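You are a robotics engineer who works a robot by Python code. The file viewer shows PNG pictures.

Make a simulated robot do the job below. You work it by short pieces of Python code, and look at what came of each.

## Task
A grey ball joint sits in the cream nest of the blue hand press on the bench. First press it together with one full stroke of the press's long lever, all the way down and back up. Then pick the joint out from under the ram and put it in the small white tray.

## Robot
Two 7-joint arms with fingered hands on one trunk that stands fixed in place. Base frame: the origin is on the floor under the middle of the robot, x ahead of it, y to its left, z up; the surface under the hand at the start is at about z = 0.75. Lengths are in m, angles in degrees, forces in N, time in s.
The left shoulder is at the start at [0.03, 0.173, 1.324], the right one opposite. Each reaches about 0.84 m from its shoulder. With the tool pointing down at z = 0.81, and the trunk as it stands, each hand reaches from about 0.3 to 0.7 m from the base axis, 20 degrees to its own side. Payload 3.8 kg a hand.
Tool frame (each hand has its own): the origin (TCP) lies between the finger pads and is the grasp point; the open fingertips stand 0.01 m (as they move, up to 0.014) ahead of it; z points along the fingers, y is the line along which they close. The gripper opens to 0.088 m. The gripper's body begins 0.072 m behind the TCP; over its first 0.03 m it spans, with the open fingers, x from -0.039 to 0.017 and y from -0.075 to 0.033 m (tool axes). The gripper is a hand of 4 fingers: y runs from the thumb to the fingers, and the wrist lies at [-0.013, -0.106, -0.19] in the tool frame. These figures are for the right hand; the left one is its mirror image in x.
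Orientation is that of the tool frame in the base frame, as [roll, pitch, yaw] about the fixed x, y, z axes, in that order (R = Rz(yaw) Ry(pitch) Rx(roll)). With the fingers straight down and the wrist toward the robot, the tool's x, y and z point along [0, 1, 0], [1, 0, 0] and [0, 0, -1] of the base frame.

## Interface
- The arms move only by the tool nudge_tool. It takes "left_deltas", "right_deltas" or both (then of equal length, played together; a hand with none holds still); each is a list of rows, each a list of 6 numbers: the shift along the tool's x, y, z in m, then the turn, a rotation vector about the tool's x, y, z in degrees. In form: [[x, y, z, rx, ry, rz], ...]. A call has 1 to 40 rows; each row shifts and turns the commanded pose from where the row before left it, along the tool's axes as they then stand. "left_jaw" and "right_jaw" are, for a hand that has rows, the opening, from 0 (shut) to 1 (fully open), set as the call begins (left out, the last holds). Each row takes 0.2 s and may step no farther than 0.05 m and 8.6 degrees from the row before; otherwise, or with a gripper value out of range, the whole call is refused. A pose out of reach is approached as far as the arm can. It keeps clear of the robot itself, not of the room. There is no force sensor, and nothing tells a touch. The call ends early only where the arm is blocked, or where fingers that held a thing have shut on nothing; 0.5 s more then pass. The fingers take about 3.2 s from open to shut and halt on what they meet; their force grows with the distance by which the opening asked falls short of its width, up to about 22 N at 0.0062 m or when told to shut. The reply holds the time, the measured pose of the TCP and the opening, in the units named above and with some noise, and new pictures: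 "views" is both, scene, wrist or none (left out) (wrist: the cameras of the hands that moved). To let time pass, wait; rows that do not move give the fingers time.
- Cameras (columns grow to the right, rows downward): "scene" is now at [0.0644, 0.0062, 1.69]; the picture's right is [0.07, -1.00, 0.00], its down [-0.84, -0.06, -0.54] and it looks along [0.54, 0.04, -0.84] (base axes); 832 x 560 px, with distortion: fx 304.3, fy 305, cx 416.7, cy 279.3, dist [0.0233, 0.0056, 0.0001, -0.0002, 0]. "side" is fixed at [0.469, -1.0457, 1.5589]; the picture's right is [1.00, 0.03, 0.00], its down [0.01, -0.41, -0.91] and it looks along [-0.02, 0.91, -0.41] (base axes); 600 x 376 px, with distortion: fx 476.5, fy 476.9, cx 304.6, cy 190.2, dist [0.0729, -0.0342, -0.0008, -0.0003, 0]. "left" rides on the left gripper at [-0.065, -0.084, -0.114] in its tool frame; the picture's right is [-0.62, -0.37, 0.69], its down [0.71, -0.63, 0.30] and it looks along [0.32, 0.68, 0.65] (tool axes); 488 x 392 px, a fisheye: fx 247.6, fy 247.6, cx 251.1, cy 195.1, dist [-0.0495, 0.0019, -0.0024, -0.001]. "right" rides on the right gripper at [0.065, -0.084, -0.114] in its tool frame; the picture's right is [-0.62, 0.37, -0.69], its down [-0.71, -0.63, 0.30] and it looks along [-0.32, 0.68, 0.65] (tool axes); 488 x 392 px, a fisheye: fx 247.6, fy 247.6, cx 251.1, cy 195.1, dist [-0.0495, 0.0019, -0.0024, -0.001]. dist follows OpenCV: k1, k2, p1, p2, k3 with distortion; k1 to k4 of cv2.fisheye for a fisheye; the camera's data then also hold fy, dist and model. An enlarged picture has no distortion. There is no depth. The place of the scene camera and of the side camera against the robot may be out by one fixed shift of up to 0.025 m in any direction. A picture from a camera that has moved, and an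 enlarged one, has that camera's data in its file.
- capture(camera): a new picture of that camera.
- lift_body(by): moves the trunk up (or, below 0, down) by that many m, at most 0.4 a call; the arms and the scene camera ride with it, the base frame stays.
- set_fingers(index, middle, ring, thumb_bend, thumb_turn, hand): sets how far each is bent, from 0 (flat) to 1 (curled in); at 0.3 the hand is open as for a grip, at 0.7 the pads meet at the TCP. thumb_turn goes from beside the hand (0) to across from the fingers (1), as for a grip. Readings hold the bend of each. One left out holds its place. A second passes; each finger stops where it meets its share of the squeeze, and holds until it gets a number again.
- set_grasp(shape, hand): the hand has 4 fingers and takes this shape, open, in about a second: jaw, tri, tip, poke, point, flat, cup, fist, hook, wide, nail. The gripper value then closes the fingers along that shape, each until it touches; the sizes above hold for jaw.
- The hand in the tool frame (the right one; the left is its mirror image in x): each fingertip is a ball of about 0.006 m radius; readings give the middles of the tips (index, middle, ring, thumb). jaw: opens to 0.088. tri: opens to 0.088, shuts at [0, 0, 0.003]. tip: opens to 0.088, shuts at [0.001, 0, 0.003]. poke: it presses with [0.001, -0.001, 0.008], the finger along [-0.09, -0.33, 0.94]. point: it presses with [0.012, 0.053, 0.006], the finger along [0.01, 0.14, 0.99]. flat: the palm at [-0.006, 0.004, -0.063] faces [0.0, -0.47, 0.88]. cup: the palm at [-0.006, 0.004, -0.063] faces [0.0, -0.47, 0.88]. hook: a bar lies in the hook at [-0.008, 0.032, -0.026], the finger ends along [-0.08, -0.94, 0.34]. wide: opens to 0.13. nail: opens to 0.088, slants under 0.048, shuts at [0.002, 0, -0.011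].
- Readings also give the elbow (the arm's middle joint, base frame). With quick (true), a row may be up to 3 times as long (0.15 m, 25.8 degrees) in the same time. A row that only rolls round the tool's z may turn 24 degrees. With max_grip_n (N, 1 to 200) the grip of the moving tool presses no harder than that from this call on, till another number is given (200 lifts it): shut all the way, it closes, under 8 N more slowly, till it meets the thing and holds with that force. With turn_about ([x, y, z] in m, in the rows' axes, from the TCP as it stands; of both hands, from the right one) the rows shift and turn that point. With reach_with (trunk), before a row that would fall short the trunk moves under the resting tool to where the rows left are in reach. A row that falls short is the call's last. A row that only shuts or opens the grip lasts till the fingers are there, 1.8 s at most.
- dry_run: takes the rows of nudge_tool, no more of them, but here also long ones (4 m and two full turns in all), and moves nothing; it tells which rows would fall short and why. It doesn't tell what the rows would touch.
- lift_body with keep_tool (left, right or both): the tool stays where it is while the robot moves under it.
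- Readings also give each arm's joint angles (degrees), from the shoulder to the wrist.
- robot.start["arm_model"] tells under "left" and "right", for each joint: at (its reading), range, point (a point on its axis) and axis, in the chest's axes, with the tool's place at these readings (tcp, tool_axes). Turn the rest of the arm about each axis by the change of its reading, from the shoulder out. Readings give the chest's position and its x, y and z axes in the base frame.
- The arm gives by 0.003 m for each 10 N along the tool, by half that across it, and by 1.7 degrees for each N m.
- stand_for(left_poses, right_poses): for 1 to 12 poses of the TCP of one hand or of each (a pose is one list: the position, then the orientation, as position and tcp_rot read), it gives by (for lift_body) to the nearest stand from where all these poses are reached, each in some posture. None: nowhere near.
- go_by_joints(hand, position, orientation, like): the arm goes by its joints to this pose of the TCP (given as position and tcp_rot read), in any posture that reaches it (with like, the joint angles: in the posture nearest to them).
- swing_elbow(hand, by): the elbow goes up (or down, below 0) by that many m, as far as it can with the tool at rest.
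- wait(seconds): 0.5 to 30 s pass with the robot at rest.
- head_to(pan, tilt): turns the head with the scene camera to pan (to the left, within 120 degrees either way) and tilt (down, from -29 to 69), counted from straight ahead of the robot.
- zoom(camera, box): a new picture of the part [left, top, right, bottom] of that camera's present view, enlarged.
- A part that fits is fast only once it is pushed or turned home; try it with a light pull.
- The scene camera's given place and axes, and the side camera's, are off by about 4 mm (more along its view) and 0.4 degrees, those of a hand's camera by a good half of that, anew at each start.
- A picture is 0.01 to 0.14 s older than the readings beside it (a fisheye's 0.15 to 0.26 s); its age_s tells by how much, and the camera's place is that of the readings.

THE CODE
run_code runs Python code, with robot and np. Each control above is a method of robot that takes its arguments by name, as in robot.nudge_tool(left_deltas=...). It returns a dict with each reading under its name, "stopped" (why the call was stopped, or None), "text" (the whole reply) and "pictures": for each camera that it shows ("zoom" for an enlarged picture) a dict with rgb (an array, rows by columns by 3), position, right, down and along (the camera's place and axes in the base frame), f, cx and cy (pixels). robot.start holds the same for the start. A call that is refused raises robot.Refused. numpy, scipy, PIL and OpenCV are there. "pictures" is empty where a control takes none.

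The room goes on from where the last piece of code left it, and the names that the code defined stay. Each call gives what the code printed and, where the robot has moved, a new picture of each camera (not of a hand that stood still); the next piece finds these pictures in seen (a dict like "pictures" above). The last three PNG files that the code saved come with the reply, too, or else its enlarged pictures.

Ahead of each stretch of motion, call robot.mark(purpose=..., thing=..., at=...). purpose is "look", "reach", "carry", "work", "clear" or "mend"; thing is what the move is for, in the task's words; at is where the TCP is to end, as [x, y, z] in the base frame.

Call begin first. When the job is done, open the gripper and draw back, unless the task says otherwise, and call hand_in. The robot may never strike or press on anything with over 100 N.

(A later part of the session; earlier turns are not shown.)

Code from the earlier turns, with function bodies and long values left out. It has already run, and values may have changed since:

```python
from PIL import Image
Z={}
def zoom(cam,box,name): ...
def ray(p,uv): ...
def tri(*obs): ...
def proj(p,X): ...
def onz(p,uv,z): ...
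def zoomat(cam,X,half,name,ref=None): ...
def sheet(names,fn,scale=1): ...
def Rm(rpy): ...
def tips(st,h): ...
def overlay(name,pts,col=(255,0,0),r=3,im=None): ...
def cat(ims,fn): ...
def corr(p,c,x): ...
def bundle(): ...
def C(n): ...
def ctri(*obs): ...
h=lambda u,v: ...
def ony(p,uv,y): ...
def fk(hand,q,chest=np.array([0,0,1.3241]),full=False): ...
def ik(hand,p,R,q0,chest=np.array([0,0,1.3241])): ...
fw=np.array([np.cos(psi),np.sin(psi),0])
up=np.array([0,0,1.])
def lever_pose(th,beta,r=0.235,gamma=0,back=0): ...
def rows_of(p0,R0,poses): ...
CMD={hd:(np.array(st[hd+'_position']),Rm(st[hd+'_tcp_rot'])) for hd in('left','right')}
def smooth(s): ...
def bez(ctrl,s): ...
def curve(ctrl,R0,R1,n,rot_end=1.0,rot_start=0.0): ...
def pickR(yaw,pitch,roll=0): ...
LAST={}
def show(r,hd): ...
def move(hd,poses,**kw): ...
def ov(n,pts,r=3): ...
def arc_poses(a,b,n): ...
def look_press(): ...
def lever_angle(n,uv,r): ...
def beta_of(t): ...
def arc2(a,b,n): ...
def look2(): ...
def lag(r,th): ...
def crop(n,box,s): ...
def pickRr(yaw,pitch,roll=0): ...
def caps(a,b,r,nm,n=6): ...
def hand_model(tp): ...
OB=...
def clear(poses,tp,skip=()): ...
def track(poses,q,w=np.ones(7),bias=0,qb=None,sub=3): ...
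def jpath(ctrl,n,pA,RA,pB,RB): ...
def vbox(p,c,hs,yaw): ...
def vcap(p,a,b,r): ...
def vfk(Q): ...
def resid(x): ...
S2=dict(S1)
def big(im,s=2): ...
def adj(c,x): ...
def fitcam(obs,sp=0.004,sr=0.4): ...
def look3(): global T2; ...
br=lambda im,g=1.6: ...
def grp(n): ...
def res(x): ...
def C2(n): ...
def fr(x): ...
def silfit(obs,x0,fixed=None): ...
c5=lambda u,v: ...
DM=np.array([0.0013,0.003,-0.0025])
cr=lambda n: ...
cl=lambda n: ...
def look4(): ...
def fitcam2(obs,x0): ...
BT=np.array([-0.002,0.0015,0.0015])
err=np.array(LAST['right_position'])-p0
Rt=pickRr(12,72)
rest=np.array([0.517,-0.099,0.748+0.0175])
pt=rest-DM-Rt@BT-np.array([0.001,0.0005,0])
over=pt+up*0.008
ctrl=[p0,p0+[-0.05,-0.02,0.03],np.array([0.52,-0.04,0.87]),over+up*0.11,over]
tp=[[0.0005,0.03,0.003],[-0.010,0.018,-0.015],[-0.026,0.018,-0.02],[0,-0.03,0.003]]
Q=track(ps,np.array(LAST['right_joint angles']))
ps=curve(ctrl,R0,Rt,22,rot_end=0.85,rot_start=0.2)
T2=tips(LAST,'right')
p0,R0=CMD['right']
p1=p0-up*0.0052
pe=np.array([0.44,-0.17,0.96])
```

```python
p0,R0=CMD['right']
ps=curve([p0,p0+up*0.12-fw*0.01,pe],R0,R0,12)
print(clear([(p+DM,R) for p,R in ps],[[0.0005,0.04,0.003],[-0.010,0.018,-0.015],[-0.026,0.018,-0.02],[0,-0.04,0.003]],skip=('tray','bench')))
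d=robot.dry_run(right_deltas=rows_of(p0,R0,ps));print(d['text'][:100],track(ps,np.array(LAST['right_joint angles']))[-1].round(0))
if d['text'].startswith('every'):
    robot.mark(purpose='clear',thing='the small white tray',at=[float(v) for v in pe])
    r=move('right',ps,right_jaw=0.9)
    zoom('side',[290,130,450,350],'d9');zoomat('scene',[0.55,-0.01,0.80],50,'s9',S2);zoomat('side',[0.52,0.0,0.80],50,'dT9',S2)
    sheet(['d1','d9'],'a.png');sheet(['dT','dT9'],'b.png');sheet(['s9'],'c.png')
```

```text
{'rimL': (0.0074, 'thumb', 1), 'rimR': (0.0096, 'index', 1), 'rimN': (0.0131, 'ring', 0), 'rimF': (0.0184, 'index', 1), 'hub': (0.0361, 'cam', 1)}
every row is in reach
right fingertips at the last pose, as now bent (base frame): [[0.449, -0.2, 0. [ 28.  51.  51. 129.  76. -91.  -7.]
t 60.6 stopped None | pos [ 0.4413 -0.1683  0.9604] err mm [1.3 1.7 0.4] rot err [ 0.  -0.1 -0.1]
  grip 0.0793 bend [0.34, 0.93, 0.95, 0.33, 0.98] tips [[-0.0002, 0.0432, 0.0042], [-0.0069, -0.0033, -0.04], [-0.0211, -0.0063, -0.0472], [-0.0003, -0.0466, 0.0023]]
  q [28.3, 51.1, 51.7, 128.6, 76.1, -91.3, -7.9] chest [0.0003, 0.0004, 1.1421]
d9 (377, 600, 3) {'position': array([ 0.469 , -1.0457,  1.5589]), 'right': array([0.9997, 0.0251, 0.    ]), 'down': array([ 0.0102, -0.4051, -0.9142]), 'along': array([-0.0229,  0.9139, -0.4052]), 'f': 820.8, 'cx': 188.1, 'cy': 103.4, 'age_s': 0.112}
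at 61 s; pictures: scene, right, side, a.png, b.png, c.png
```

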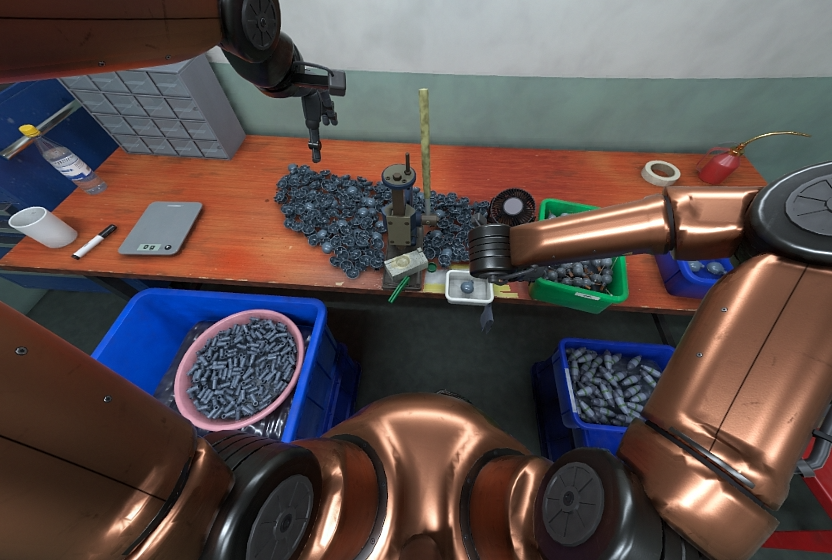

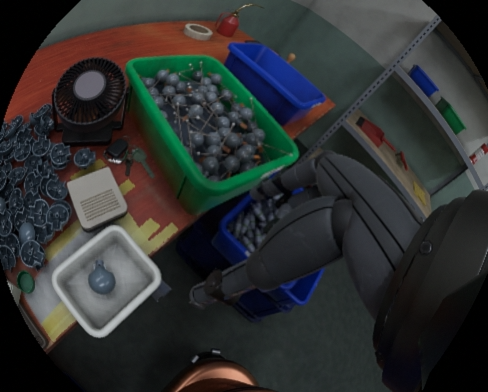

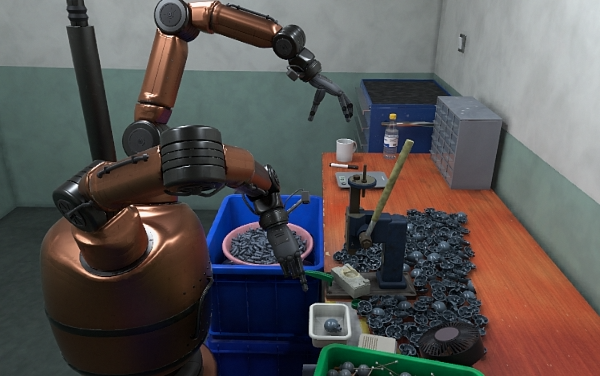

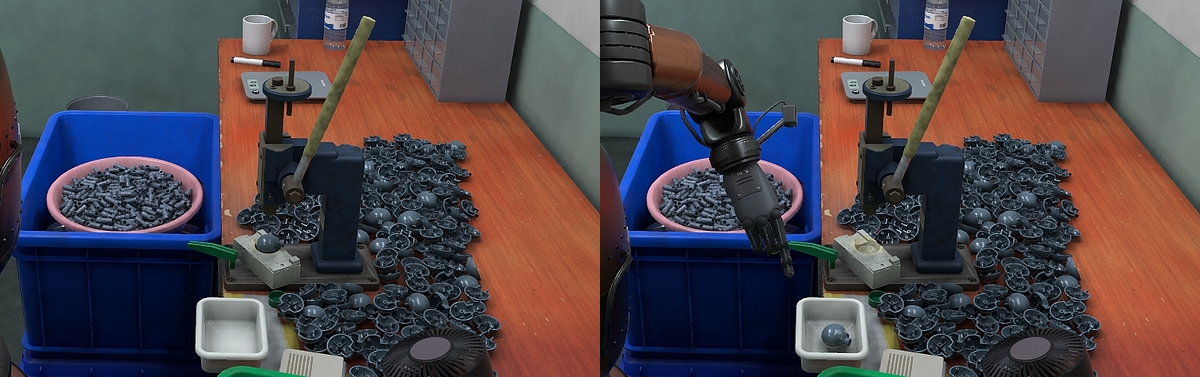

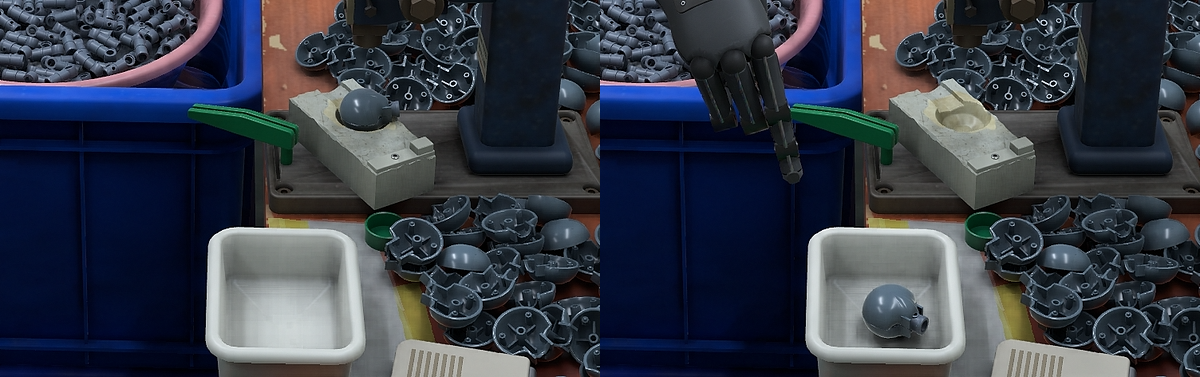

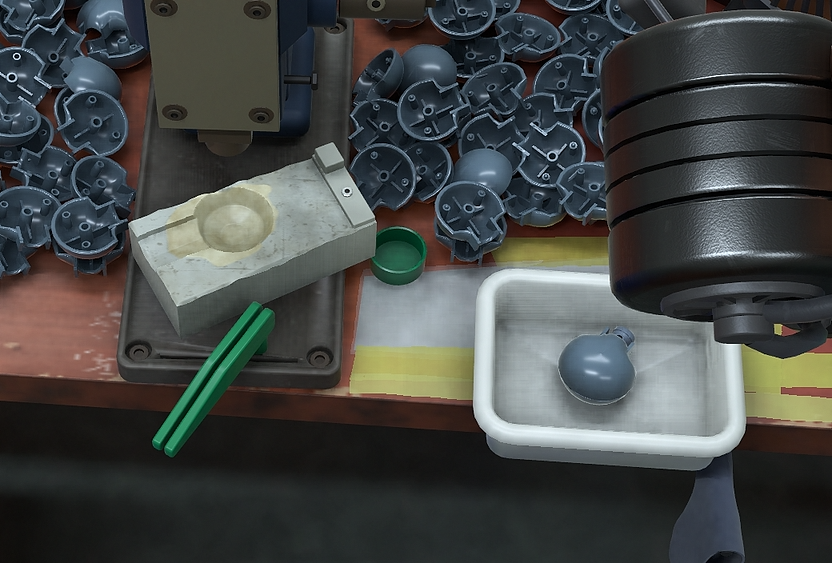

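Request:
hand_in()

```text
Handed in.
```

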